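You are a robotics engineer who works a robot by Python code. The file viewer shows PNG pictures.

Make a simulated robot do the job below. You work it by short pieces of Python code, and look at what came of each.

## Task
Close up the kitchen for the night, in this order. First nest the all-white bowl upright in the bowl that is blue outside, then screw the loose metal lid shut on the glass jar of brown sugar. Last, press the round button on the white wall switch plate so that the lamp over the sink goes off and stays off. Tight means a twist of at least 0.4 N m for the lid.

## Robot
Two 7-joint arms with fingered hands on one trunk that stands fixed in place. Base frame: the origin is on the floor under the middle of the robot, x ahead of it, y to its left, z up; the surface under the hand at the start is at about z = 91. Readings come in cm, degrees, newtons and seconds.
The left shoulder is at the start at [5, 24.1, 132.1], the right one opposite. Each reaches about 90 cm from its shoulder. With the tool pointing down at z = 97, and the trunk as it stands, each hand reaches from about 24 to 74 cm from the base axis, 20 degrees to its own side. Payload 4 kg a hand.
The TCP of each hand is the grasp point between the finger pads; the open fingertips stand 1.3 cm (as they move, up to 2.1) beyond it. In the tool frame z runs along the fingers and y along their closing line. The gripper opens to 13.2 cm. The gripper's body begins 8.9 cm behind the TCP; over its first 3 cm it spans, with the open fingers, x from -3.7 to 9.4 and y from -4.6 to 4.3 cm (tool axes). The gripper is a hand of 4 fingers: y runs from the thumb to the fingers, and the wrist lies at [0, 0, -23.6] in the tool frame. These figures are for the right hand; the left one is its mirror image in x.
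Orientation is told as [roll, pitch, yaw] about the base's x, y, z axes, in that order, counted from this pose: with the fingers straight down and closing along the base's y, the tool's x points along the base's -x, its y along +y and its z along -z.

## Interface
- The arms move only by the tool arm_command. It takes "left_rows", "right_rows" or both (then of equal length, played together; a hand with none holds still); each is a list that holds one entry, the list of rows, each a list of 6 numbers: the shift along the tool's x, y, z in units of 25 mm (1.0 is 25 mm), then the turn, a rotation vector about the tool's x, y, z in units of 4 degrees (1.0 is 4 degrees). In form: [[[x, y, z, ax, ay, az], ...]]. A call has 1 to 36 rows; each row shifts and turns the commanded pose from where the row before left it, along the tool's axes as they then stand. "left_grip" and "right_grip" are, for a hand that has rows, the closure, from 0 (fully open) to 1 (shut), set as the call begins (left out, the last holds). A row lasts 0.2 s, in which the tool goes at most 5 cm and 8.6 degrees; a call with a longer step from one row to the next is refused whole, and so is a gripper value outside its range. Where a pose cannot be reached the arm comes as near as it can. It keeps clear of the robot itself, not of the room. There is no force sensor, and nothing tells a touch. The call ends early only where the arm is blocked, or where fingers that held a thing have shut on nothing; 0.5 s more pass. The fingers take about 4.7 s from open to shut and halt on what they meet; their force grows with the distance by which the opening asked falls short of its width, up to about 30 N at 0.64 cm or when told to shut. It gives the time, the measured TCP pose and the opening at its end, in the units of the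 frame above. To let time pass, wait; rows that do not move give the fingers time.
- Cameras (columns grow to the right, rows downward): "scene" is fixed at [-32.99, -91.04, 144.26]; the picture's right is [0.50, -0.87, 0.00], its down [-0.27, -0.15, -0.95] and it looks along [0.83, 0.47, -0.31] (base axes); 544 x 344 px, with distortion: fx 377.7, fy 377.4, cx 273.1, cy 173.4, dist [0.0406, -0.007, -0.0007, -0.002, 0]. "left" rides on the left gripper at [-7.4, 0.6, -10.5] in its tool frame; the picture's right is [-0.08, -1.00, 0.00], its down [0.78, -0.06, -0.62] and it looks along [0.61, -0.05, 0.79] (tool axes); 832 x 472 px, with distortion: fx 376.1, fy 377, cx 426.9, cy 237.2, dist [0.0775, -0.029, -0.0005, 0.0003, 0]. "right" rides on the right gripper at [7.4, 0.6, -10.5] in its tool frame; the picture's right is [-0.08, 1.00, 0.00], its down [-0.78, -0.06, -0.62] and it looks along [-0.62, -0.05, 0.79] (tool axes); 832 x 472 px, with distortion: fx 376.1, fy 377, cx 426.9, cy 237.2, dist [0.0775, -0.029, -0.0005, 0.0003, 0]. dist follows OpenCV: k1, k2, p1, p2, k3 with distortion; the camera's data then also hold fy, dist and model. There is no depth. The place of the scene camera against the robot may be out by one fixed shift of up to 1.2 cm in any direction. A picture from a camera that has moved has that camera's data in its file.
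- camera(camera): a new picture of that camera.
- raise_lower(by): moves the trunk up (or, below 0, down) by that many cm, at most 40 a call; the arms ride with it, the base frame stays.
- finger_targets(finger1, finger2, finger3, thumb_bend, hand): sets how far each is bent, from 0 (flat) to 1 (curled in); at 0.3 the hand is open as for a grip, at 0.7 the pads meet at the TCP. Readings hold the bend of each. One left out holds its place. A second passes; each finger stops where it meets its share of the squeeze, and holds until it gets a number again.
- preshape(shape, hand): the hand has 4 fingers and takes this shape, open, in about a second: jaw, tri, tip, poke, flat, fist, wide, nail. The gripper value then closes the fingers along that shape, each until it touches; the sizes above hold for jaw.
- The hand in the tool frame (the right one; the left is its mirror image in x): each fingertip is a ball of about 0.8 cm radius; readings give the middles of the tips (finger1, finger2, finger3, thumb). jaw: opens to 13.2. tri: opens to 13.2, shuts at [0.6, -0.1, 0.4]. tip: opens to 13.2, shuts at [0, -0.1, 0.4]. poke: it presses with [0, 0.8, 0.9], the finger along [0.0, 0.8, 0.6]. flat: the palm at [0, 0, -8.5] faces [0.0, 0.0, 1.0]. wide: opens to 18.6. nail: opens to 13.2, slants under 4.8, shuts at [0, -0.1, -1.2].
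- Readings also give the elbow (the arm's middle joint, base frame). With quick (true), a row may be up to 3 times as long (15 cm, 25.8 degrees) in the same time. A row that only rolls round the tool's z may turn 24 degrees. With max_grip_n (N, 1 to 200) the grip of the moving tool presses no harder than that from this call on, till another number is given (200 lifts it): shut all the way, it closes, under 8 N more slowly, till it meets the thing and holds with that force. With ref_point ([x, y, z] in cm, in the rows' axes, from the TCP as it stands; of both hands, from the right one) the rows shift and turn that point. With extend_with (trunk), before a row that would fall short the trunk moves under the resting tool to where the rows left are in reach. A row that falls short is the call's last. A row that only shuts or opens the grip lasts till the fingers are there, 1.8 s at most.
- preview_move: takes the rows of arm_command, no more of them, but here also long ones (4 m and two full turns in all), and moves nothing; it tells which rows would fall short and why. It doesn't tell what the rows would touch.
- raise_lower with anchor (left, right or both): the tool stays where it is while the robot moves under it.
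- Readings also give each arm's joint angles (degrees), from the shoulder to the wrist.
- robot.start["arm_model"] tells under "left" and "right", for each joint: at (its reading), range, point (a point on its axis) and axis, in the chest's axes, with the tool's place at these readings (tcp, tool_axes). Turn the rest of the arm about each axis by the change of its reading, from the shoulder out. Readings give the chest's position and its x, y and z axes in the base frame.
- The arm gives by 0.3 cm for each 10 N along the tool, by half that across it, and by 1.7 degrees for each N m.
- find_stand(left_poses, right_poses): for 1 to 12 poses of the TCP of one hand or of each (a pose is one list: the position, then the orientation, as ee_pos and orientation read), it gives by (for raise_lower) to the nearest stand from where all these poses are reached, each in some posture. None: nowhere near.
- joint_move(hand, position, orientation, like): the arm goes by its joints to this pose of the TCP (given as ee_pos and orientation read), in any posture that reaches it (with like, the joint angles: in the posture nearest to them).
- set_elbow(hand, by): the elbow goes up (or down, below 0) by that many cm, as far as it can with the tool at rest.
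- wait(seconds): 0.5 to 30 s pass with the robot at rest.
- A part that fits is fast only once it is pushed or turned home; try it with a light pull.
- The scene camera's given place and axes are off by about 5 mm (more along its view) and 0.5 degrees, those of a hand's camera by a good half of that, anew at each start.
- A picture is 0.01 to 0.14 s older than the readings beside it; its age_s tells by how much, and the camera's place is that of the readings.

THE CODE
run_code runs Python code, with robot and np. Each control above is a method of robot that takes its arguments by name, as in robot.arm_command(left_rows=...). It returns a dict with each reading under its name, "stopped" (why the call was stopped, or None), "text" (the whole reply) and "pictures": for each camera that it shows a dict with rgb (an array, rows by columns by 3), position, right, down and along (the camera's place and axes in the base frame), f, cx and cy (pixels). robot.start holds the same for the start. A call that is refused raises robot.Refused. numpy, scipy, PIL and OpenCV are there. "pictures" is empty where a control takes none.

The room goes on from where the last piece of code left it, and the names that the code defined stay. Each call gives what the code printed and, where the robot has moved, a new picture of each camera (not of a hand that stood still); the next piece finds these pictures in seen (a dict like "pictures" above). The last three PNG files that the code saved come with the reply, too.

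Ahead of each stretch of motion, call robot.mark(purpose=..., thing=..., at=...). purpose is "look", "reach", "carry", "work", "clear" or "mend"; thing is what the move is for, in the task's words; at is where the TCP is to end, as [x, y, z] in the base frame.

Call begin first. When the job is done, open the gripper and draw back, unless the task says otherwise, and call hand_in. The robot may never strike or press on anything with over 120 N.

Request:
begin()

```text
The code runs in /workdir/runs/start0.
t: 0.0
left_ee_pos: [38.71, -3.99, 142.08]
left_orientation: [-0.2, -0.1, 0.0]
left_grip_width: 13.17
left_shape: jaw
left_bend: [0.3, 0.3, 0.3, 0.3]
left_fingertips: [[-2.29, 7.38, 0.51], [0.04, 7.36, 0.52], [2.3, 7.35, 0.49], [-0.04, -7.63, 0.43]]
left_joint angles: [159.7, -1.6, 53.4, 77.8, -15.3, -88.5, 142.2]
left_elbow: [18.83, 20.66, 163.53]
right_ee_pos: [34.61, -46.66, 134.99]
right_orientation: [0.0, 0.1, 0.0]
right_grip_width: 13.21
right_shape: jaw
right_bend: [0.3, 0.3, 0.3, 0.3]
right_fingertips: [[2.35, 7.34, 0.47], [0.02, 7.41, 0.51], [-2.35, 7.36, 0.53], [0.03, -7.5, 0.39]]
right_joint angles: [159.9, -11.5, -57.2, 103.6, -156.3, 75.9, 29.2]
right_elbow: [18.46, -19.98, 163.66]
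trunk travel left (down, up): [-33.2, 1.9]
chest position: [3.16, 0.02, 132.22]
chest axes: [[1.0, 0.0, -0.0004], [0.0, 1.0, 0.0], [0.0004, 0.0, 1.0]]
at 0 s; pictures: scene, right, left
```

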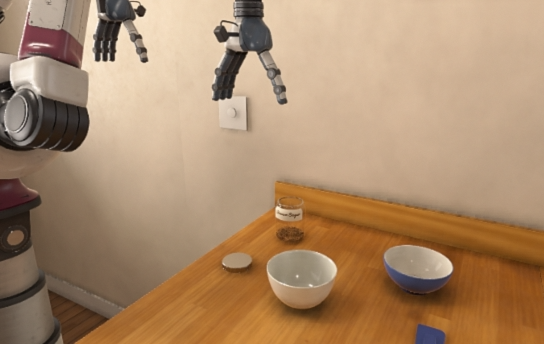

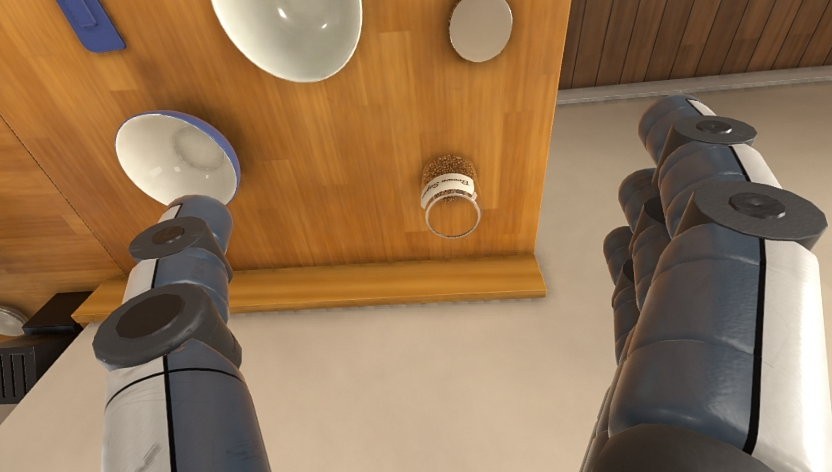

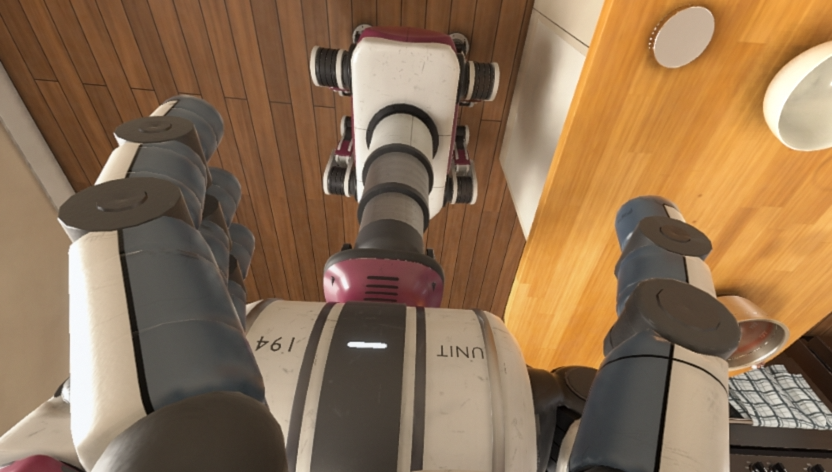

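```python
import json, cv2
from PIL import Image
s=robot.start
for k,v in s.items():
    if k not in('pictures','text'): print(k, v)
for c,p in s['pictures'].items():
    print(c,{k:v for k,v in p.items() if k!='rgb'})
    im=Image.fromarray(p['rgb']); 
    sc=3 if c=='scene' else 2
    im.resize((im.width*sc,im.height*sc),Image.LANCZOS).save(f'{c}0.png')
print([m for m in dir(robot) if not m.startswith('_')])
```

```text
stopped None
t 0.0
left_ee_pos [38.71, -3.99, 142.08]
left_orientation [-0.2, -0.1, 0.0]
left_grip_width 13.17
left_shape jaw
left_bend [0.3, 0.3, 0.3, 0.3]
left_fingertips [[-2.29, 7.38, 0.51], [0.04, 7.36, 0.52], [2.3, 7.35, 0.49], [-0.04, -7.63, 0.43]]
left_joint angles [159.7, -1.6, 53.4, 77.8, -15.3, -88.5, 142.2]
left_elbow [18.83, 20.66, 163.53]
right_ee_pos [34.61, -46.66, 134.99]
right_orientation [0.0, 0.1, 0.0]
right_grip_width 13.21
right_shape jaw
right_bend [0.3, 0.3, 0.3, 0.3]
right_fingertips [[2.35, 7.34, 0.47], [0.02, 7.41, 0.51], [-2.35, 7.36, 0.53], [0.03, -7.5, 0.39]]
right_joint angles [159.9, -11.5, -57.2, 103.6, -156.3, 75.9, 29.2]
right_elbow [18.46, -19.98, 163.66]
trunk travel left (down, up) [-33.2, 1.9]
chest position [3.16, 0.02, 132.22]
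chest axes [[1.0, 0.0, -0.0004], [0.0, 1.0, 0.0], [0.0004, 0.0, 1.0]]
arm_model {'left': {'at': [159.65, -1.61, 53.37, 77.75, -15.32, -88.48, 142.19], 'range': [[-66.0, 170.0], [-23.0, 147.0], [-147.0, 147.0], [2.0, 144.0], [-164.0, 164.0], [-115.0, 115.0], [-172.0, 172.0]], 'point': [[2.0, 17.02, 0.0], [2.0, 24.12, 0.0], [5.58, 23.83, 9.65], [15.61, 20.71, 31.47], [22.5, 13.14, 34.15], [35.7, -3.88, 33.62], [35.71, -3.89, 28.12]], 'axis': [[0.0, -1.0, 0.0], [-0.9376, 0.0, 0.3477], [-0.3476, 0.0282, -0.9372], [0.7583, 0.5964, -0.2633], [-0.6127, 0.7899, 0.0246], [-0.7902, -0.6129, -0.0009], [-0.0019, 0.001, 1.0]], 'slides': [False, False, False, False, False, False, False], 'tcp': [35.74, -3.9, 9.99], 'tool_axes': [[-1.0, 0.0002, -0.0019], [0.0002, 1.0, -0.001], [0.0019, -0.001, -1.0]]}, 'right': {'at': [159.87, -11.5, -57.17, 103.56, -156.31, 75.86, 29.17], 'range': [[-66.0, 170.0], [-23.0, 147.0], [-147.0, 147.0], [2.0, 144.0], [-164.0, 164.0], [-115.0, 115.0], [-172.0, 172.0]], 'point': [[2.0, -17.02, 0.0], [2.0, -24.12, 0.0], [5.47, -22.07, 9.47], [15.3, -19.79, 31.49], [21.48, -28.37, 31.71], [31.64, -46.62, 26.45], [31.64, -46.63, 20.95]], 'axis': [[0.0, -1.0, 0.0], [0.9389, 0.0, -0.3441], [0.3372, 0.1993, 0.9201], [0.7518, 0.5312, -0.3906], [0.4718, -0.8472, -0.2442], [0.8735, 0.4868, -0.001], [-0.0009, -0.0006, -1.0]], 'slides': [False, False, False, False, False, False, False], 'tcp': [31.62, -46.64, 2.82], 'tool_axes': [[-1.0, 0.0007, 0.0008], [0.0007, 1.0, -0.0006], [-0.0009, -0.0006, -1.0]]}}
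scene {'position': array([-32.99, -91.04, 144.26]), 'right': array([ 0.4978, -0.8673,  0.    ]), 'down': array([-0.267 , -0.1533, -0.9514]), 'along': array([ 0.8252,  0.4736, -0.3079]), 'f': 377.7, 'cx': 273.1, 'cy': 173.4, 'fy': 377.4, 'dist': array([ 0.0406, -0.007 , -0.0007, -0.002 ,  0.    ]), 'model': 'radial', 'age_s': 0.032}
right {'position': array([ 27.08, -45.99, 145.51]), 'right': array([7.950e-02, 9.968e-01, 4.000e-04]), 'down': array([ 0.7858, -0.0629,  0.6153]), 'along': array([ 0.6134, -0.0487, -0.7883]), 'f': 376.1, 'cx': 426.9, 'cy': 237.2, 'fy': 377.0, 'dist': array([ 0.0775, -0.029 , -0.0005,  0.0003,  0.    ]), 'model': 'radial', 'age_s': 0.034}
left {'position': array([ 46.21,  -3.37, 152.7 ]), 'right': array([ 7.830e-02, -9.969e-01, -7.000e-04]), 'down': array([-0.7854, -0.0621,  0.6158]), 'along': array([-0.614 , -0.0477, -0.7879]), 'f': 376.1, 'cx': 426.9, 'cy': 237.2, 'fy': 377.0, 'dist': array([ 0.0775, -0.029 , -0.0005,  0.0003,  0.    ]), 'model': 'radial', 'age_s': 0.042}
['Refused', 'start']
at 0 s; pictures: scene0.png, right0.png, left0.png
```

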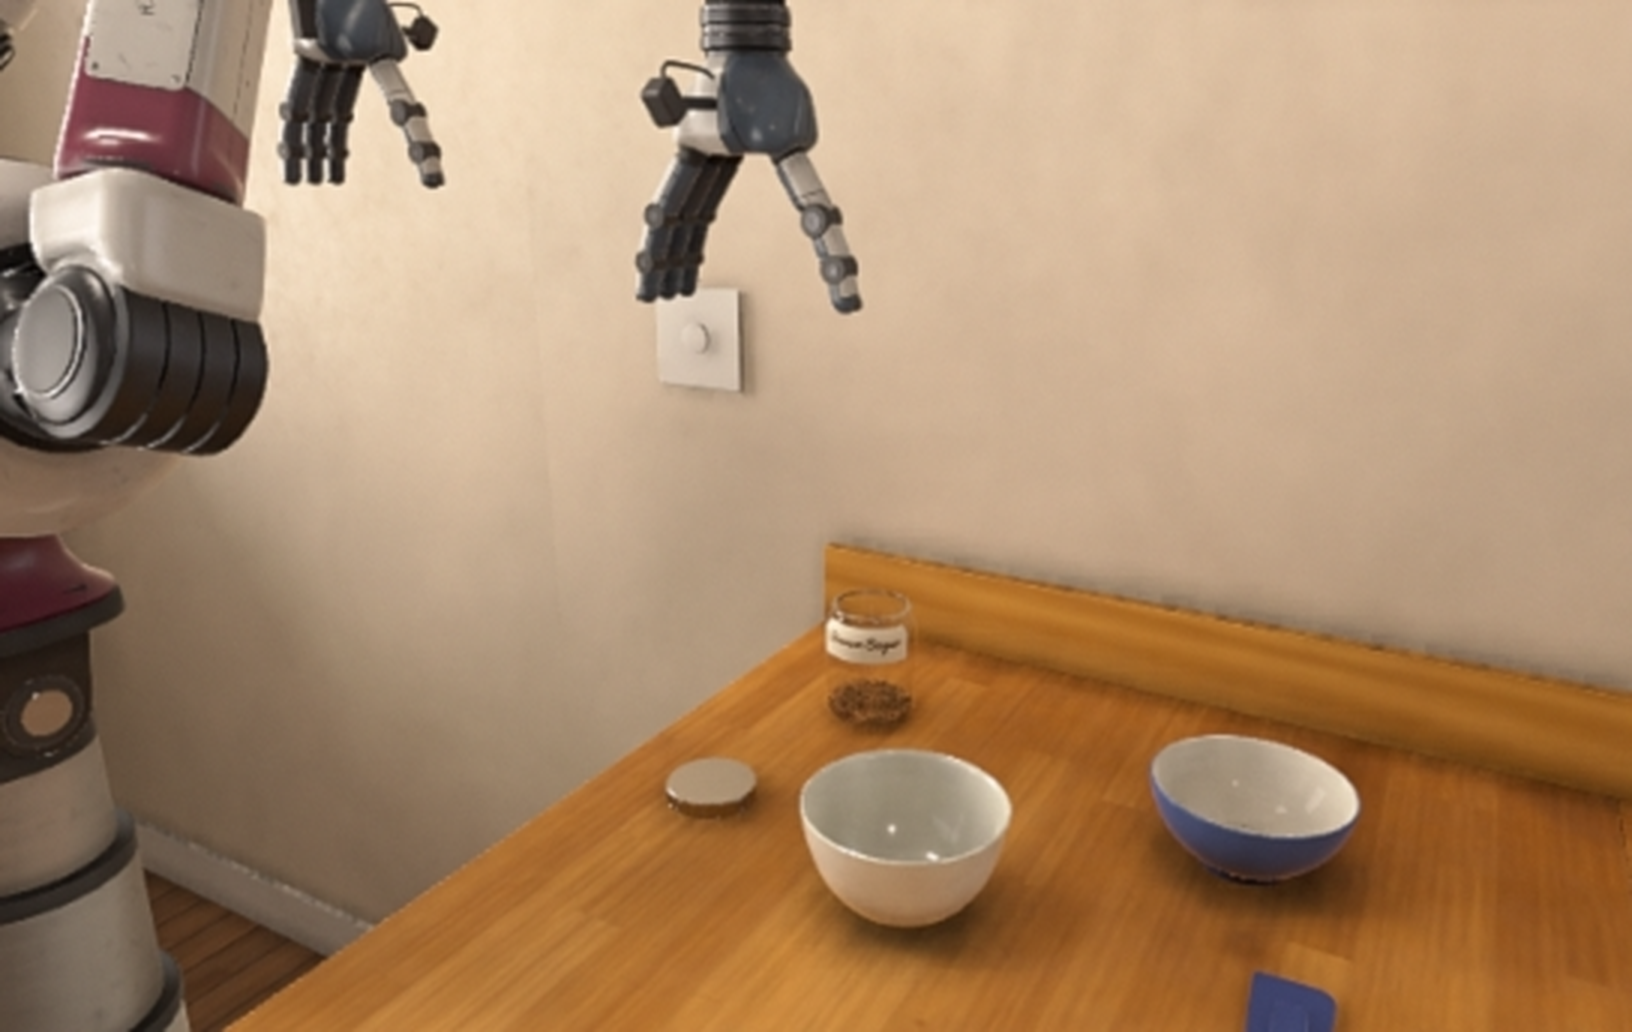

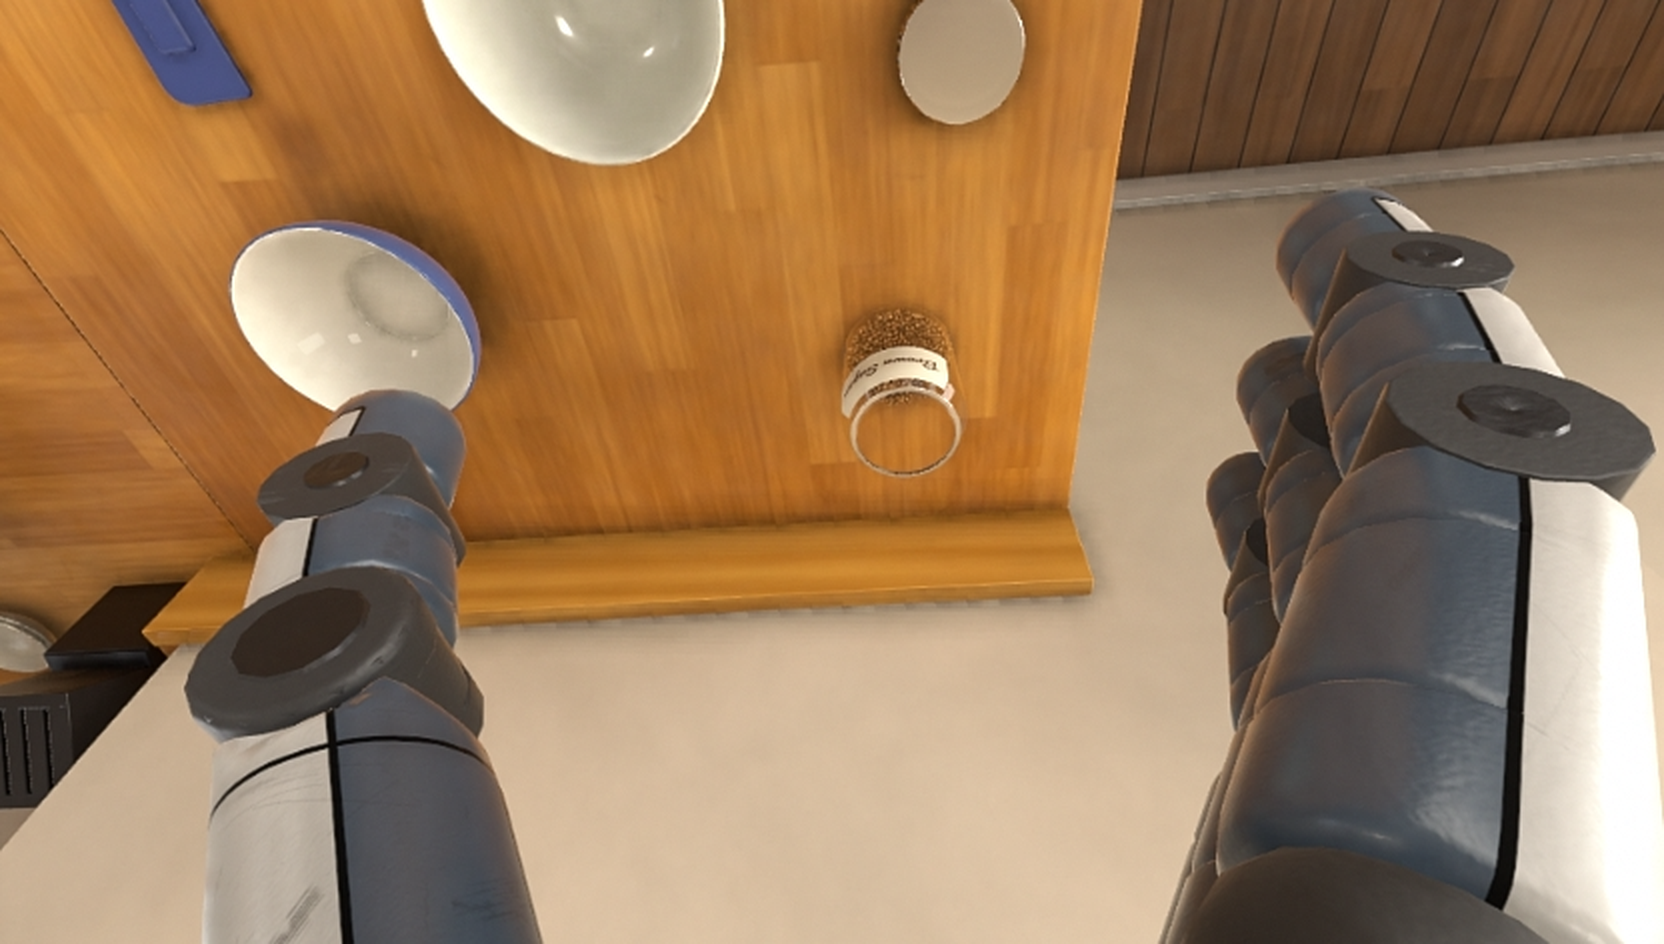

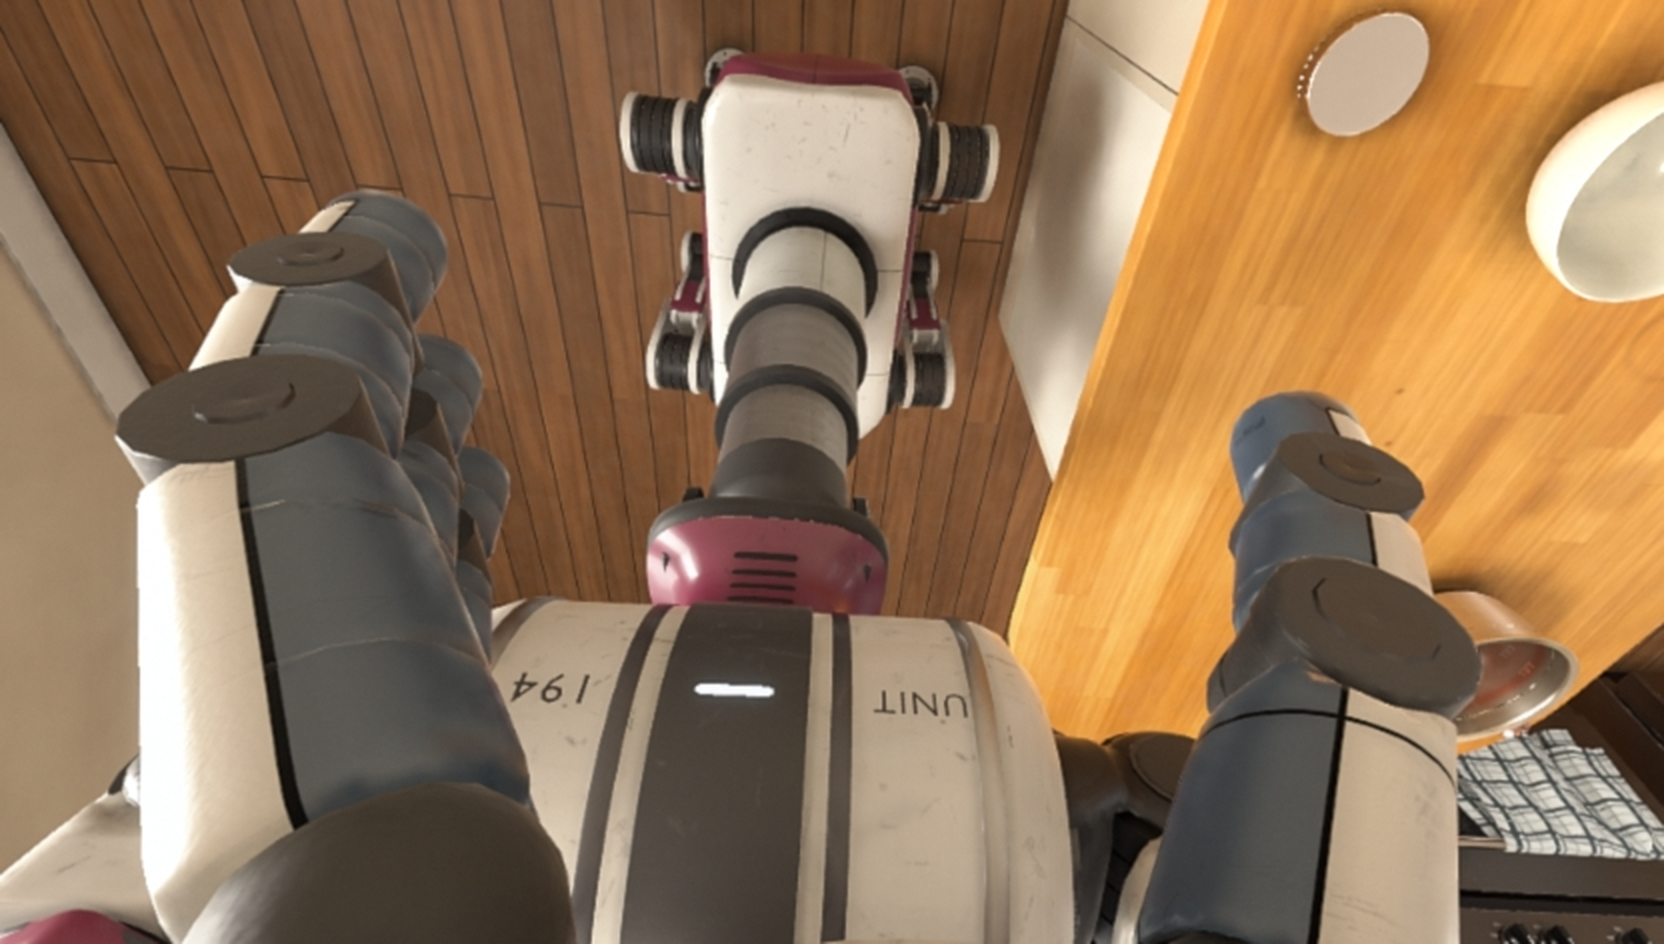

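```python
from scipy.spatial.transform import Rotation as Rot
from scipy.optimize import least_squares
P0=robot.start['pictures']
def Kof(p): return np.array([[p['f'],0,p['cx']],[0,p['fy'],p['cy']],[0,0,1.]])
def Rcam(p): return np.array([p['right'],p['down'],p['along']],float)
def ray(p,u,v):
    n=cv2.undistortPoints(np.array([[[u,v]]],float),Kof(p),np.array(p['dist'],float))[0,0]
    d=Rcam(p).T@np.array([n[0],n[1],1.]); return np.array(p['position'],float), d/np.linalg.norm(d)
def proj(p,X):
    X=np.atleast_2d(np.array(X,float))
    Xc=(X-np.array(p['position']))@Rcam(p).T
    uv,_=cv2.projectPoints(Xc,np.zeros(3),np.zeros(3),Kof(p),np.array(p['dist'],float)); return uv[:,0]
def onz(p,u,v,z):
    o,d=ray(p,u,v); return o+d*(z-o[2])/d[2]
def onx(p,u,v,x):
    o,d=ray(p,u,v); return o+d*(x-o[0])/d[0]
def tri(obs):
    A=np.zeros((3,3));b=np.zeros(3);L=[]
    for p,u,v in obs:
        o,d=ray(p,u,v);M=np.eye(3)-np.outer(d,d);A+=M;b+=M@o;L.append((o,M))
    X=np.linalg.solve(A,b);return X,[round(float(np.linalg.norm(M@(X-o))),2) for o,M in L]
def crop(p,box,sc,name,pts=None,grid=20):
    x0,y0,x1,y1=box
    im=cv2.resize(p['rgb'][y0:y1,x0:x1],None,fx=sc,fy=sc,interpolation=cv2.INTER_CUBIC).copy()
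    if grid:
        for x in range((x0//grid+1)*grid,x1,grid):
            X=int((x-x0+.5)*sc); cv2.line(im,(X,0),(X,8),(0,255,0),1); cv2.putText(im,str(x),(X-12,20),0,.4,(0,255,0),1)
        for y in range((y0//grid+1)*grid,y1,grid):
            Y=int((y-y0+.5)*sc); cv2.line(im,(0,Y),(8,Y),(0,255,0),1); cv2.putText(im,str(y),(10,Y+4),0,.4,(0,255,0),1)
    if pts is not None:
        for u,v in pts:
            if abs(u)<1e4 and abs(v)<1e4: cv2.circle(im,(int(round((u-x0+.5)*sc-.5)),int(round((v-y0+.5)*sc-.5))),1,(255,0,0),-1)
    if name: Image.fromarray(im).save(name)
    return im
def circ(c,r,n=60):
    a=np.linspace(0,2*np.pi,n,endpoint=False); return np.array(c)+np.c_[r*np.cos(a),r*np.sin(a),0*a]
np.set_printoptions(precision=2,suppress=True)
S,Rr,Ll=P0['scene'],P0['right'],P0['left']
print('lid',tri([(S,711/3,781/3),(Rr,961/2,54/2),(Ll,1368/2,74/2)]))
print('jar top',tri([(S,872/3,603/3),(Rr,906/2,431/2)]))
print('blue',tri([(S,1255/3,786/3),(Rr,352/2,325/2)]))
print('corner backsplash top',tri([(S,828/3,545/3),(Rr,1092/2,580/2)]))
print('corner backsplash bottom',tri([(S,826/3,620/3),(Rr,1070/2,508/2)]))
crop(S,(200,180,470,320),6,'a.png');crop(Rr,(400,130,520,250),7,'b.png');crop(S,(200,80,270,150),10,'c.png')
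```

```text
lid (array([ 36.92, -40.07,  92.56]), [0.26, 0.6, 0.44])
jar top (array([ 56.82, -44.99, 103.17]), [0.31, 0.31])
blue (array([ 48.6 , -81.73,  98.57]), [0.36, 0.36])
corner backsplash top (array([ 74.62, -30.07, 101.1 ]), [0.34, 0.34])
corner backsplash bottom (array([ 74.91, -29.68,  91.55]), [0.32, 0.32])
at 0 s; pictures: a.png, b.png, c.png
```

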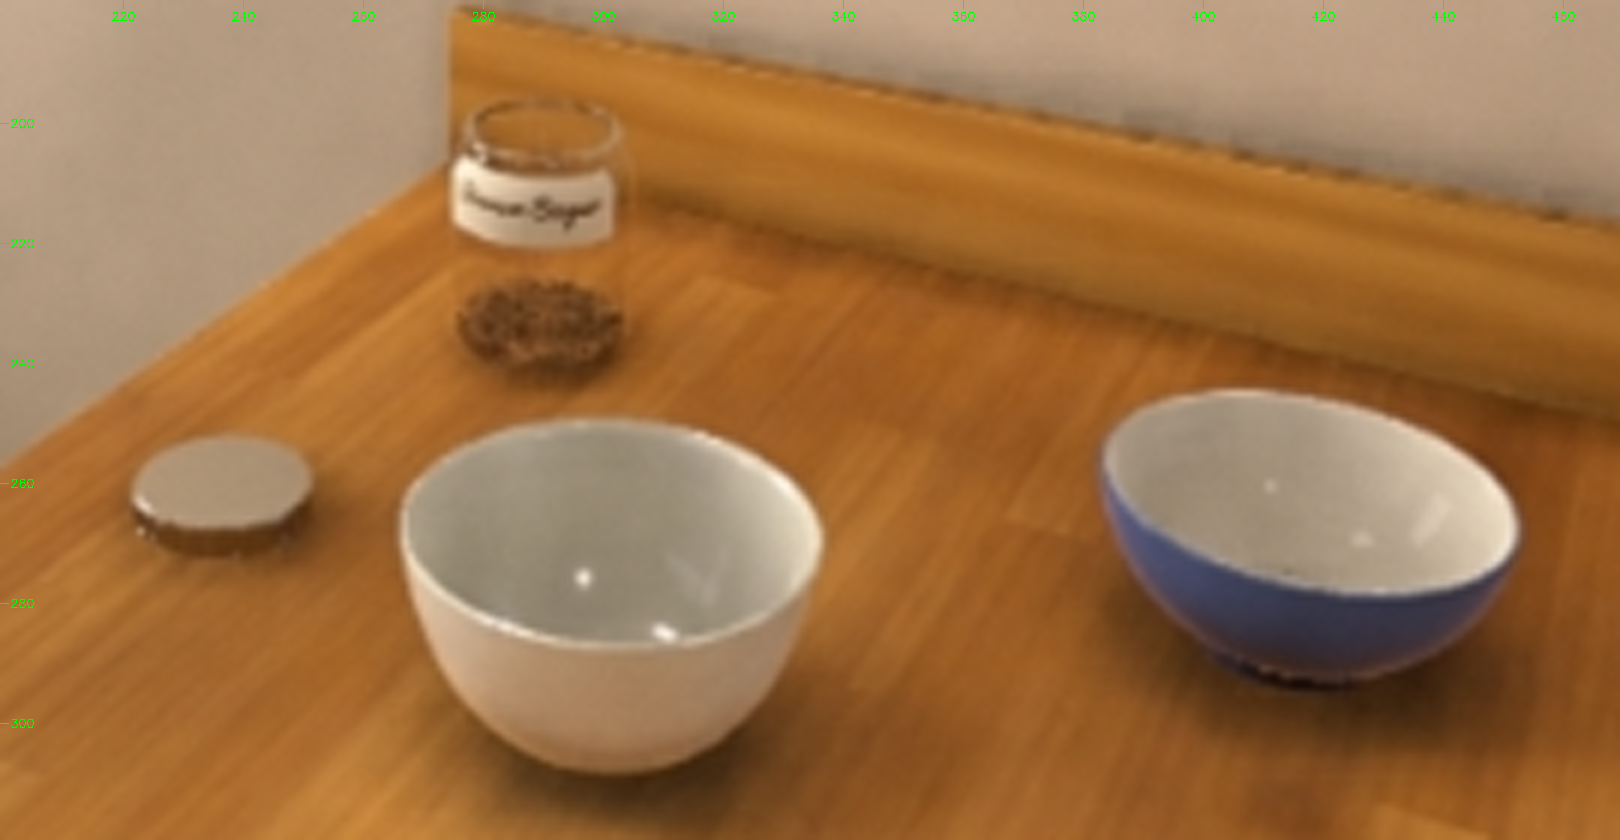

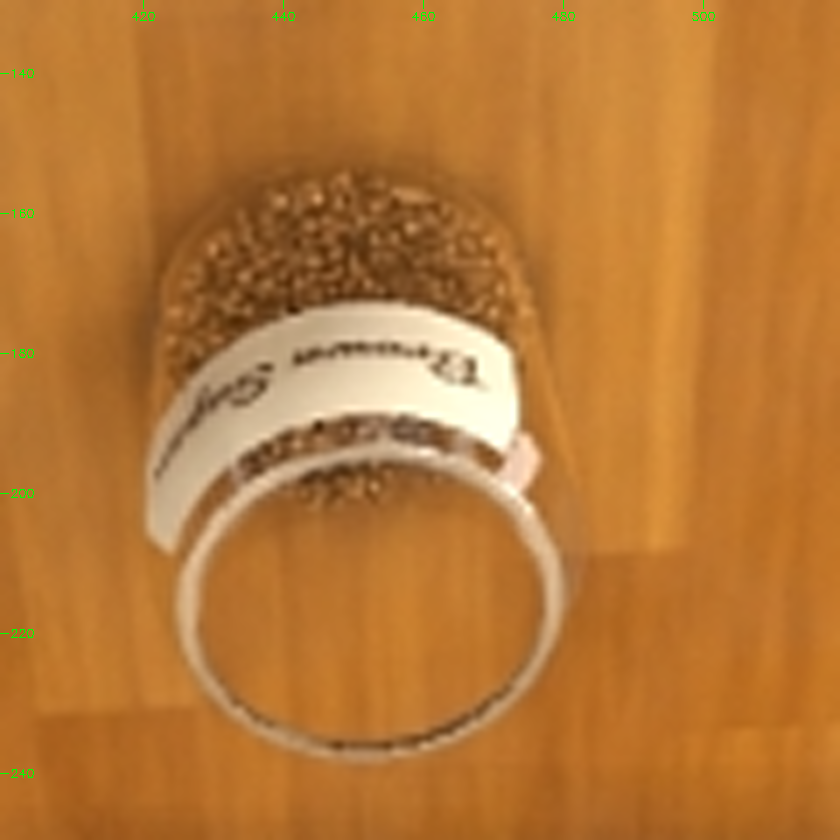

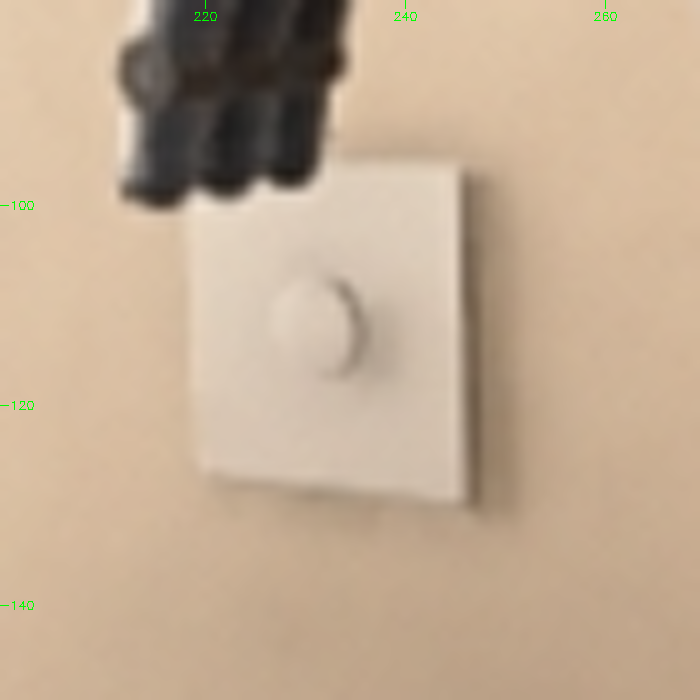

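```python
def fitcirc(obs,c0,r0,fixz=None,fixr=None):
    # obs: list of (pic, pts) ; residual: px distance to the projected circle
    def unpack(x): return np.array([x[0],x[1],x[2] if fixz is None else fixz]), (x[3] if fixr is None else fixr)
    def res(x):
        c,r=unpack(x); out=[]
        for p,pts in obs:
            uv=proj(p,circ(c,r,360)).astype(np.float32)
            for q in pts: out.append(cv2.pointPolygonTest(uv.reshape(-1,1,2),(float(q[0]),float(q[1])),True))
        return np.array(out)
    f=least_squares(res,[*c0,r0],diff_step=1e-4,x_scale=1,loss='soft_l1')
    c,r=unpack(f.x); return c,round(float(r),3),round(float(np.sqrt(np.mean(f.fun**2))),2)
def cp(pts,x0,y0,sc): return [((x+.5)/sc-.5+x0,(y+.5)/sc-.5+y0) for x,y in pts]
wS=cp([(400,522),(420,475),(480,435),(540,421),(600,417),(700,430),(770,465),(810,505),(824,545),(795,600),(720,640),(620,653),(520,640),(450,605),(412,565)],200,180,6)
wR=cp([(423,0),(440,45),(480,100),(540,147),(612,165),(680,140),(715,90),(725,30)],0,0,2)
wL=cp([(1664,100),(1600,148),(1565,200),(1553,250),(1570,288),(1615,302),(1660,294)],0,0,2)
print('white',fitcirc([(S,wS),(Rr,wR),(Ll,wL)],[30,-60,100],8))
print('white RL',fitcirc([(Rr,wR),(Ll,wL)],[30,-60,100],8))
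bS=cp([(1102,455),(1120,420),(1170,396),(1240,388),(1330,398),(1420,427),(1490,472),(1520,530),(1490,575),(1390,598),(1300,591),(1200,557),(1130,510)],200,180,6)
bR=cp([(230,290),(245,248),(300,225),(360,236),(420,272),(465,325),(476,370),(455,407),(330,410),(280,378),(245,335)],0,0,2)
print('blue',fitcirc([(S,bS),(Rr,bR)],[48,-82,98],8))
jR=cp([(177,605),(200,520),(270,462),(370,442),(470,462),(540,520),(567,600),(545,680),(470,740),(365,762),(260,735),(197,675)],400,130,7)
jS=cp([(463,132),(490,107),(545,98),(600,108),(624,133),(600,158),(545,166),(490,157)],200,180,6)
print('jar',fitcirc([(S,jS),(Rr,jR)],[57,-45,103],4))
lS=cp([(131,490),(160,452),(230,434),(290,450),(314,482),(290,512),(220,530),(160,521)],200,180,6)
lR=cp([(899,60),(910,100),(955,125),(1005,102),(1025,45),(1012,3),(921,3)],0,0,2)
lL=cp([(1306,100),(1340,136),(1400,110),(1429,50),(1395,13),(1335,40)],0,0,2)
print('lid',fitcirc([(S,lS),(Rr,lR),(Ll,lL)],[37,-40,92.5],4))
print('lid RL',fitcirc([(Rr,lR),(Ll,lL)],[37,-40,92.5],4))
for x in (75,76,77): print(onx(S,231,112,x), onx(S,245.5,95.5,x),onx(S,246,129.5,x),onx(S,219,126.5,x))
print(onz(Rr,1070/2,508/2,91),onz(Rr,1142/2,0,91),onz(Rr,470/2,538/2,91),onz(Rr,1092/2,595/2,101),onz(Rr,470/2,627/2,101))
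print('floor wall', onz(Rr,1120/2,180/2,0),onz(Rr,1660/2,130/2,0))
print('spatula',onz(Rr,190/2,105/2,91.3),onz(Rr,250/2,97/2,91.3),onz(Rr,150/2,0,91.3))
```

```text
white (array([ 32.23, -60.59,  99.42]), 7.445, 2.64)
white RL (array([ 32.04, -61.23,  98.06]), 7.624, 1.61)
blue (array([ 49.04, -81.28,  98.75]), 7.342, 0.94)
jar (array([ 56.86, -44.84, 103.03]), 3.842, 0.6)
lid (array([ 36.93, -39.99,  92.6 ]), 3.852, 1.9)
lid RL (array([ 36.75, -40.09,  91.99]), 3.899, 1.71)
[ 75.   -12.04 123.88] [ 75.   -18.32 129.92] [ 75.   -18.19 118.28] [ 75.    -6.47 118.2 ]
[ 76.   -11.31 123.69] [ 76.   -17.65 129.79] [ 76.   -17.52 118.04] [ 76.    -5.68 117.96]
[ 77.   -10.58 123.5 ] [ 77.   -16.97 129.66] [ 77.   -16.84 117.8 ] [ 77.    -4.9  117.72]
[ 75.14 -29.29  91.  ] [ 34.78 -29.15  91.  ] [ 74.3  -86.92  91.  ] [ 76.25 -29.61 101.  ] [ 75.83 -83.41 101.  ]
floor wall [75.41 -0.31  0.  ] [75.89 91.07  0.  ]
spatula [ 36.1  -89.29  91.3 ] [ 35.88 -85.28  91.3 ] [ 30.48 -88.12  91.3 ]
at 0 s; pictures: none, as the robot has not moved
```

```python
R0=np.diag([-1.,1,-1])
def o2R(o): return Rot.from_euler('xyz',o,degrees=True).as_matrix()@R0
def R2o(R): return Rot.from_matrix(R@R0.T).as_euler('xyz',degrees=True)
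s=robot.start
Rt=o2R(s['right_orientation']);pt=np.array(s['right_ee_pos'])
def tool_on_x(p,u,v,x,Rt,pt):
    o,d=ray(p,u,v);o=Rt.T@(o-pt);d=Rt.T@d;return o+d*(x-o[0])/d[0]
for x in (3.3,3.6): print('f1 joints',tool_on_x(Rr,1428/2,254/2,x,Rt,pt),tool_on_x(Rr,1513/2,410/2,x+.1,Rt,pt))
for x in (1.0,1.3): print('th joints',tool_on_x(Rr,336/2,468/2,x,Rt,pt),tool_on_x(Rr,300/2,628/2,x+.1,Rt,pt))
print('tips px',proj(Rr,pt+np.array(s['right_fingertips'])@Rt.T)*2, proj(S,pt+np.array(s['right_fingertips'])@Rt.T))
Rl=o2R(s['left_orientation']);pl=np.array(s['left_ee_pos'])
pts=list(proj(S,pt+np.array(s['right_fingertips']+[[7.4,.6,-10.5]])@Rt.T))+list(proj(S,pl+np.array(s['left_fingertips']+[[-7.4,.6,-10.5]])@Rl.T))
crop(S,(80,0,300,115),7,'a.png',pts)
AM=s['arm_model']
def fk(h,q,chest):
    m=AM[h];R=np.eye(3);t=np.zeros(3);P=[]
    for i in range(7):
        a=np.array(m['axis'][i]);a/=np.linalg.norm(a);p=np.array(m['point'][i])
        P.append(R@p+t+chest)
        Ri=Rot.from_rotvec(a*np.radians(q[i]-m['at'][i])).as_matrix()
        t=R@(p-Ri@p)+t;R=R@Ri
    return R@np.array(m['tcp'])+t+chest, R@np.array(m['tool_axes']).T, np.array(P)
def ik(h,p,R,chest,q0,w=0.003):
    rg=np.array(AM[h]['range'])
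    def res(q):
        a,b,_=fk(h,q,chest);return np.r_[a-p,20*Rot.from_matrix(b@R.T).as_rotvec(),w*(q-q0)]
    f=least_squares(res,np.clip(q0,rg[:,0]+1,rg[:,1]-1),bounds=(rg[:,0],rg[:,1]))
    return f.x,np.linalg.norm(f.fun[:6])
ch=np.array(s['chest position'])
for h in('left','right'):
    print(fk(h,s[h+'_joint angles'],ch)[0],s[h+'_ee_pos'])
for e in (2,10,20,30,40):
    q=np.array(s['left_joint angles']);q[3]=e;P=fk('left',q,ch)[2];print(e,np.linalg.norm(P[5]-P[1]))
def Rside(az,tilt):
    z=np.array([np.cos(np.radians(az))*np.cos(np.radians(tilt)),np.sin(np.radians(az))*np.cos(np.radians(tilt)),-np.sin(np.radians(tilt))])
    y=np.cross(z,[0,0,-1.]);y/=np.linalg.norm(y);x=np.cross(y,z);return np.c_[x,y,z]
for tilt in (0,5,10,15):
    RL=Rside(-53,tilt)
    r=robot.find_stand(left_poses=[[56.6,-44.5,96.5,*R2o(RL)]],right_poses=[[56.9,-44.9,106,0,0,0]])
    print(tilt,R2o(RL),r['text'])
```

```text
f1 joints [ 3.3   7.26 -1.49] [ 3.4   6.01 -4.88]
f1 joints [ 3.6   6.8  -2.13] [ 3.7   5.63 -5.29]
th joints [ 1.   -7.77 -1.16] [ 1.1  -6.31 -4.49]
th joints [ 1.3  -7.38 -1.59] [ 1.4  -5.98 -4.77]
tips px [[1328.57  264.56]
 [1287.42  396.41]
 [1249.04  503.04]
 [ 427.41  456.96]] [[215.39  98.48]
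 [221.77  97.59]
 [228.38  96.65]
 [281.26 101.43]]
[ 38.85  -3.88 142.22] [38.71, -3.99, 142.08]
[ 34.74 -46.61 135.04] [34.61, -46.66, 134.99]
2 66.09805328771755
10 66.28138417084931
20 66.05720777863937
30 65.33110007388233
40 64.10861442163097
solution.py:74: UserWarning: Gimbal lock detected. Setting third angle to zero since it is not possible to uniquely determine all angles.
0 [-53. -90.   0.] by: None
5 [  0. -85. -53.] by: None
10 [ -0. -80. -53.] by: None
15 [ -0. -75. -53.] by: None
at 0 s; pictures: scene, a.png
```

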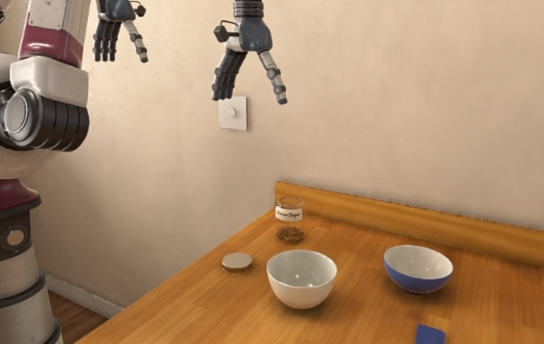

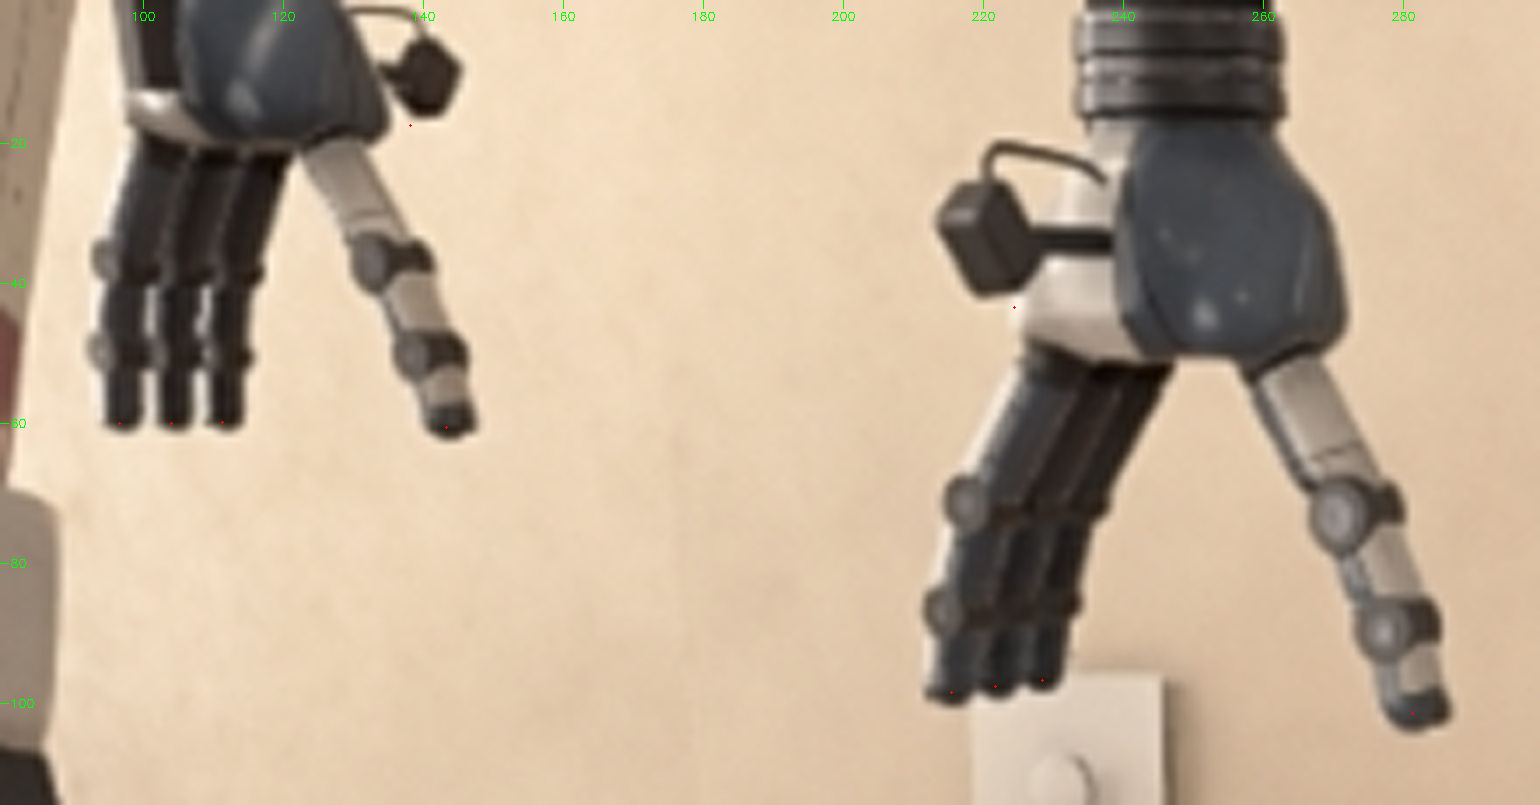

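```python
import warnings; warnings.filterwarnings('ignore')
for az in (-35,-45,-53,-62,-70):
  out=[]
  for tilt in (3,10,20):
    RL=Rside(az,tilt)
    r=robot.find_stand(left_poses=[[56.6,-44.5,97,*R2o(RL)]])
    out.append(r['text'])
  print(az,out)
print(robot.find_stand(right_poses=[[56.9,-44.9,106,0,0,0]])['text'])
print('blue',robot.find_stand(right_poses=[[49,-81.3,102,0,0,0]])['text'])
print('blue rim',robot.find_stand(right_poses=[[44.5,-75.3,100,0,0,37]])['text'])
print('white',robot.find_stand(right_poses=[[32,-61,98,0,0,0]])['text'])
for dz in (0,-10,-15,-20,-25,-30):
    c=ch+[0,0,dz]
    print(dz,[ (np.round(q),round(e,2)) for q,e in [ik('left',np.array([56.6,-44.5,97]),Rside(-53,10),c,np.array([80,-15,53,30,-15,0,0.]))]])
```

```text
-35 ['by: None', 'by: None', 'by: None']
-45 ['by: None', 'by: None', 'by: None']
-53 ['by: None', 'by: None', 'by: None']
-62 ['by: None', 'by: None', 'by: None']
-70 ['by: None', 'by: None', 'by: None']
by: -20.0
blue by: None
blue rim by: -20.0
white by: 0.0
0 [(array([ 52., -23.,  90.,  43., -43.,  14.,  12.]), np.float64(6.41))]
-10 [(array([ 61., -23.,  90.,  50., -19.,  19.,  -5.]), np.float64(4.06))]
-15 [(array([ 67., -23.,  90.,  54.,  -9.,  22., -10.]), np.float64(3.33))]
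-20 [(array([ 74., -23.,  90.,  56.,  -0.,  24., -13.]), np.float64(2.85))]
-25 [(array([ 80., -23.,  90.,  58.,   8.,  26., -15.]), np.float64(2.58))]
-30 [(array([ 88., -23.,  90.,  59.,  17.,  28., -16.]), np.float64(2.46))]
at 0 s; pictures: scene
```

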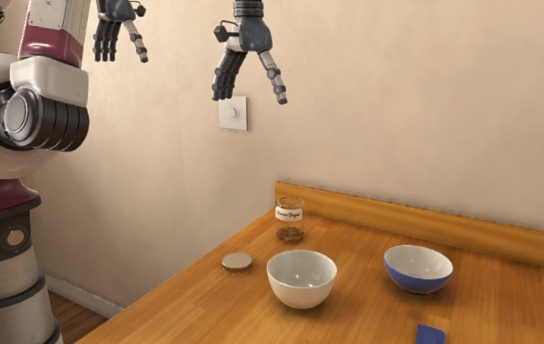

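```python
wsil=cp([(400,522),(408,590),(430,660),(470,720),(530,760),(615,775),(690,760),(750,715),(790,650),(812,590),(824,545),(830,400),(395,400)],200,180,6)
bsil=cp([(1102,455),(1104,510),(1125,570),(1165,622),(1215,657),(1260,673),(1320,680),(1390,668),(1450,635),(1500,580),(1520,530),(1540,380),(1100,380)],200,180,6)
def hull(sil,c,zs):
    sil=np.array(sil,np.float32).reshape(-1,1,2);out=[]
    for z in zs:
        for r in np.arange(8.5,0,-.05):
            if min(cv2.pointPolygonTest(sil,(float(u),float(v)),True) for u,v in proj(S,circ([c[0],c[1],z],r)))>-0.3:break
        out.append((round(z,1),round(r,2)))
    return [(float(a),float(b)) for a,b in out]
for zz in (99,99.5):
    c,r,e=fitcirc([(S,wS)],[32,-61,99],7.5,fixz=zz);print(c,r,e,hull(wsil,c,np.arange(91,zz,1)))
    print(' R',fitcirc([(Rr,wR)],[32,-61,99],7.5,fixz=zz))
for zz in (98,98.7):
    c,r,e=fitcirc([(S,bS)],[49,-81,99],7.5,fixz=zz);print(c,r,e,hull(bsil,c,np.arange(91,zz,1)))
    print(' R',fitcirc([(Rr,bR)],[49,-81,99],7.5,fixz=zz))
for J in ([54,-37],[52,-37],[50,-37],[54,-39],[52,-39]):
  out=[]
  for az in (-55,-65,-75):
    RL=Rside(az,8)
    r=robot.find_stand(left_poses=[[*J,96,*R2o(RL)]])
    q,e=ik('left',np.array([*J,96]),RL,ch+[0,0,-20],np.array([60,-10,70,60,-15,0,0.]))
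    out.append((r['text'],np.round(q),round(float(e),2)))
  print(J,*out,sep='\n   ')
```

```text
[ 33.32 -60.11  99.  ] 7.778 0.31 [(91.0, 3.65), (92.0, 4.85), (93.0, 5.75), (94.0, 6.3), (95.0, 6.75), (96.0, 7.1), (97.0, 7.35), (98.0, 7.55)]
 R (array([ 31.58, -60.83,  99.  ]), 7.679, 0.18)
[ 32.59 -60.45  99.5 ] 7.692 0.31 [(91.0, 2.85), (92.0, 4.1), (93.0, 5.2), (94.0, 6.0), (95.0, 6.4), (96.0, 6.85), (97.0, 7.15), (98.0, 7.4), (99.0, 7.55)]
 R (array([ 31.53, -60.67,  99.5 ]), 7.596, 0.18)
[ 50.84 -81.4   98.  ] 7.541 0.2 [(91.0, 2.5), (92.0, 3.85), (93.0, 5.0), (94.0, 5.8), (95.0, 6.4), (96.0, 6.85), (97.0, 7.25)]
 R (array([ 49.3 , -81.77,  98.  ]), 7.428, 0.39)
[ 49.57 -81.55  98.7 ] 7.427 0.2 [(91.0, 1.25), (92.0, 2.75), (93.0, 4.0), (94.0, 5.1), (95.0, 5.9), (96.0, 6.45), (97.0, 6.9), (98.0, 7.2)]
 R (array([ 48.98, -81.24,  98.7 ]), 7.319, 0.39)
[54, -37]
   ('by: None', array([ 75., -13.,  84.,  74.,  -8.,  33.,  -1.]), 0.0)
   ('by: -20.0', array([ 77., -11.,  83.,  71., -10.,  18.,   2.]), 0.0)
   ('by: -30.0', array([ 77., -10.,  85.,  65., -13.,   1.,   2.]), 0.0)
[52, -37]
   ('by: -20.0', array([ 74., -13.,  84.,  78.,  -8.,  37.,  -2.]), 0.0)
   ('by: -20.0', array([ 77., -10.,  83.,  76.,  -9.,  22.,   1.]), 0.0)
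   ('by: -20.0', array([ 77.,  -9.,  84.,  70., -12.,   5.,   2.]), 0.0)
[50, -37]
   ('by: -20.0', array([ 73., -12.,  84.,  81.,  -9.,  40.,  -3.]), 0.0)
   ('by: -30.0', array([76., -9., 83., 80., -9., 25., -0.]), 0.0)
   ('by: -20.0', array([ 77.,  -8.,  83.,  75., -12.,   9.,   2.]), 0.0)
[54, -39]
   ('by: None', array([ 75., -17.,  84.,  69.,  -8.,  32.,  -1.]), 0.0)
   ('by: -30.0', array([ 77., -14.,  83.,  66., -10.,  17.,   2.]), 0.0)
   ('by: -30.0', array([ 76., -14.,  85.,  60., -13.,  -0.,   2.]), 0.0)
[52, -39]
   ('by: None', array([ 74., -16.,  84.,  73.,  -8.,  35.,  -2.]), 0.0)
   ('by: -20.0', array([ 76., -13.,  83.,  71.,  -9.,  21.,   1.]), 0.0)
   ('by: -30.0', array([ 77., -13.,  84.,  65., -12.,   4.,   2.]), 0.0)
at 0 s; pictures: scene
```

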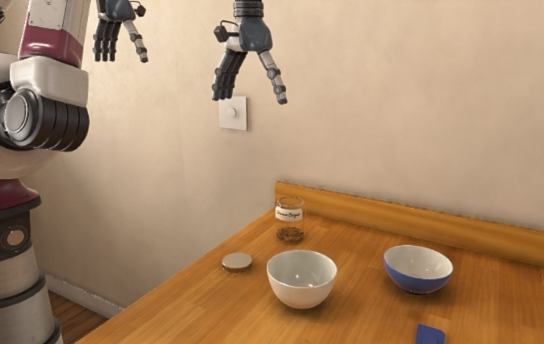

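```python
from scipy.spatial.transform import Slerp
from scipy.ndimage import gaussian_filter1d
def Rdown(yaw,tilt=0):
    # tool down, yawed; tilt>0 leans the finger direction toward the tool's +y
    return o2R([0,0,yaw])@Rot.from_rotvec([-np.radians(tilt),0,0]).as_matrix()
def path(wps,v=3.0,w=8.0,n=None,blend=2.0,ramp=2.0):
    """wps: list of (pos,R), first is the present pose. Gives poses per row, corners rounded."""
    P=np.array([np.array(p,float) for p,_ in wps]);Rs=Rot.from_matrix([R for _,R in wps])
    d=[max(np.linalg.norm(P[i+1]-P[i])/v,np.degrees((Rs[i].inv()*Rs[i+1]).magnitude())/w,1e-3) for i in range(len(P)-1)]
    T=np.r_[0,np.cumsum(d)];t=np.linspace(0,T[-1],1201)
    X=np.c_[[np.interp(t,T,P[:,k]) for k in range(3)]].T
    Q=Slerp(T,Rs)(t).as_quat()
    for i in range(1,len(Q)):
        if Q[i]@Q[i-1]<0:Q[i]*=-1
    if len(P)>2 and blend>0:
        sg=min(blend/v/T[-1]*1200,200)
        def sm(A):
            B=np.r_[2*A[0]-A[:0:-1],A,2*A[-1]-A[-2::-1]];return gaussian_filter1d(B,sg,axis=0)[1200:2401]
        X=sm(X);Q=sm(Q)
    N=n or int(np.ceil(T[-1]+ramp))
    k=np.arange(N)+.5;sp=np.minimum(1,np.minimum(k,N-k)/max(ramp,.5));u=np.cumsum(sp)/sp.sum()*1200
    f=lambda A:np.c_[[np.interp(u,np.arange(1201),A[:,j]) for j in range(A.shape[1])]].T
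    return list(zip(f(X),Rot.from_quat(f(Q)).as_matrix()))
def torows(start,poses):
    p,R=start;rows=[]
    for p2,R2 in poses:
        rows.append([float(x) for x in np.r_[R.T@(p2-p)/2.5,np.degrees(Rot.from_matrix(R.T@R2).as_rotvec())/4]]);p,R=p2,R2
    return rows
last=robot.start
def meas(h,r=None):
    r=r or last;return np.array(r[h+'_ee_pos'],float),o2R(r[h+'_orientation'])
cmd={h:meas(h) for h in('left','right')}
def show(r,hs=('left','right')):
    print('t',r['t'],'stopped',r['stopped'],'chest',r['chest position'])
    for h in hs:
        p,R=meas(h,r)
        print(h,p,r[h+'_orientation'],'w',r[h+'_grip_width'],'err',p-cmd[h][0],np.degrees(Rot.from_matrix(R@cmd[h][1].T).as_rotvec()),'\n   q',r[h+'_joint angles'],'elbow',r[h+'_elbow'],'\n   tips',r[h+'_fingertips'],r[h+'_bend'])
def mkrows(left,right):
    N=max(len(left or []),len(right or []));a={}
    for h,ps in(('left',left),('right',right)):
        if ps: a[h+'_rows']=[torows(cmd[h],list(ps)+[ps[-1]]*(N-len(ps)))]
    return a
def go(left=None,right=None,**kw):
    global last
    r=robot.arm_command(**mkrows(left,right),**kw);last=r
    for h,ps in(('left',left),('right',right)):
        if ps: cmd[h]=(np.array(ps[-1][0]),np.array(ps[-1][1]))
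    show(r,[h for h,ps in(('left',left),('right',right)) if ps])
    if r['stopped']: print(r['text'])
    return r
def prev(left=None,right=None):
    r=robot.preview_move(**mkrows(left,right));print(r['text'])
def pinch(c,zrim,yaw,tilt=22,rw=7.1,depth=1.8):
    R=Rdown(yaw,tilt);y0=Rdown(yaw)[:,1]
    return np.array([c[0],c[1],zrim-depth])-rw*y0-0.55*R[:,2]+0.1*R[:,1],R
q=np.array(s['right_joint angles']);c20=ch+[0,0,-20]
poses=[pinch([32,-60.7],99.5,120),pinch([32,-60.7],110,120),pinch([49.2,-81.4],110,185),pinch([49.2,-81.4],101,185),(np.array([56.9,-44.9,108]),Rdown(180)),(np.array([52,-37,100]),Rdown(180)),(np.array([36.8,-40,93.2]),Rdown(180)),(np.array([52,-37,105]),Rdown(190))]
for p,R in poses:
    q,e=ik('right',p,R,c20,q);print(p,R2o(R),np.round(q),round(e,2),fk('right',q,c20)[2][3])
print(robot.find_stand(right_poses=[[*p,*R2o(R)] for p,R in poses],left_poses=[[52,-37,96,*R2o(Rside(-68,8))]]*8)['text'])
```

```text
[ 38.25 -57.09  98.25] [ 22.   0. 120.] [ 132.    2.  -52.   92. -164.   61.  -82.] 0.0 [ 31.85 -27.55 133.74]
[ 38.25 -57.09 108.75] [ 22.   0. 120.] [ 137.   -2.  -60.   84. -164.   76.  -87.] 0.0 [ 29.85 -25.76 136.2 ]
[ 48.57 -74.21 108.75] [  22.    0. -175.] [ 132.   23.  -55.   51. -164.   64. -148.] 0.0 [ 29.12 -39.64 131.5 ]
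[ 48.57 -74.21  99.75] [  22.    0. -175.] [ 127.   23.  -51.   60. -162.   52. -149.] 0.0 [ 30.77 -39.61 129.27]
[ 56.9 -44.9 108. ] [  0.   0. 180.] [ 135.    1.  -40.   65. -153.   79. -127.] 0.0 [ 30.86 -26.91 135.  ]
[ 52 -37 100] [  0.   0. 180.] [ 141.  -10.  -34.   93. -148.   61. -130.] 0.0 [ 28.76 -19.82 136.96]
[ 36.8 -40.   93.2] [  0.   0. 180.] [ 151.   -3.  -34.  126. -148.   36. -146.] 0.0 [ 24.02 -23.8  141.06]
[ 52 -37 105] [   0.    0. -170.] [ 145.   -8.  -32.   89. -154.   66. -135.] 0.0 [ 26.66 -20.73 138.94]
by: -30.0
at 0 s; pictures: scene
```

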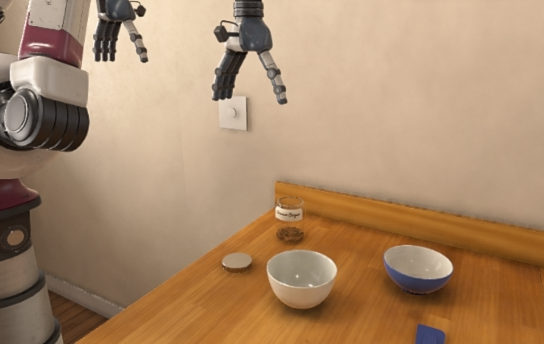

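```python
for p,R in poses:
    print(p,robot.find_stand(right_poses=[[*p,*R2o(R)]])['text'],robot.find_stand(right_poses=[[*p,*R2o(R)]],left_poses=[[52,-37,96,*R2o(Rside(-68,8))]])['text'])
print(robot.find_stand(left_poses=[[52,-37,96,*R2o(Rside(-68,8))]])['text'])
```

```text
[ 38.25 -57.09  98.25] by: 0.0 by: -20.0
[ 38.25 -57.09 108.75] by: 0.0 by: -20.0
[ 48.57 -74.21 108.75] by: -20.0 by: -20.0
[ 48.57 -74.21  99.75] by: -30.0 by: -30.0
[ 56.9 -44.9 108. ] by: -30.0 by: -30.0
[ 52 -37 100] by: 0.0 by: -20.0
[ 36.8 -40.   93.2] by: 0.0 by: -20.0
[ 52 -37 105] by: 0.0 by: -20.0
by: -20.0
at 0 s; pictures: scene
```

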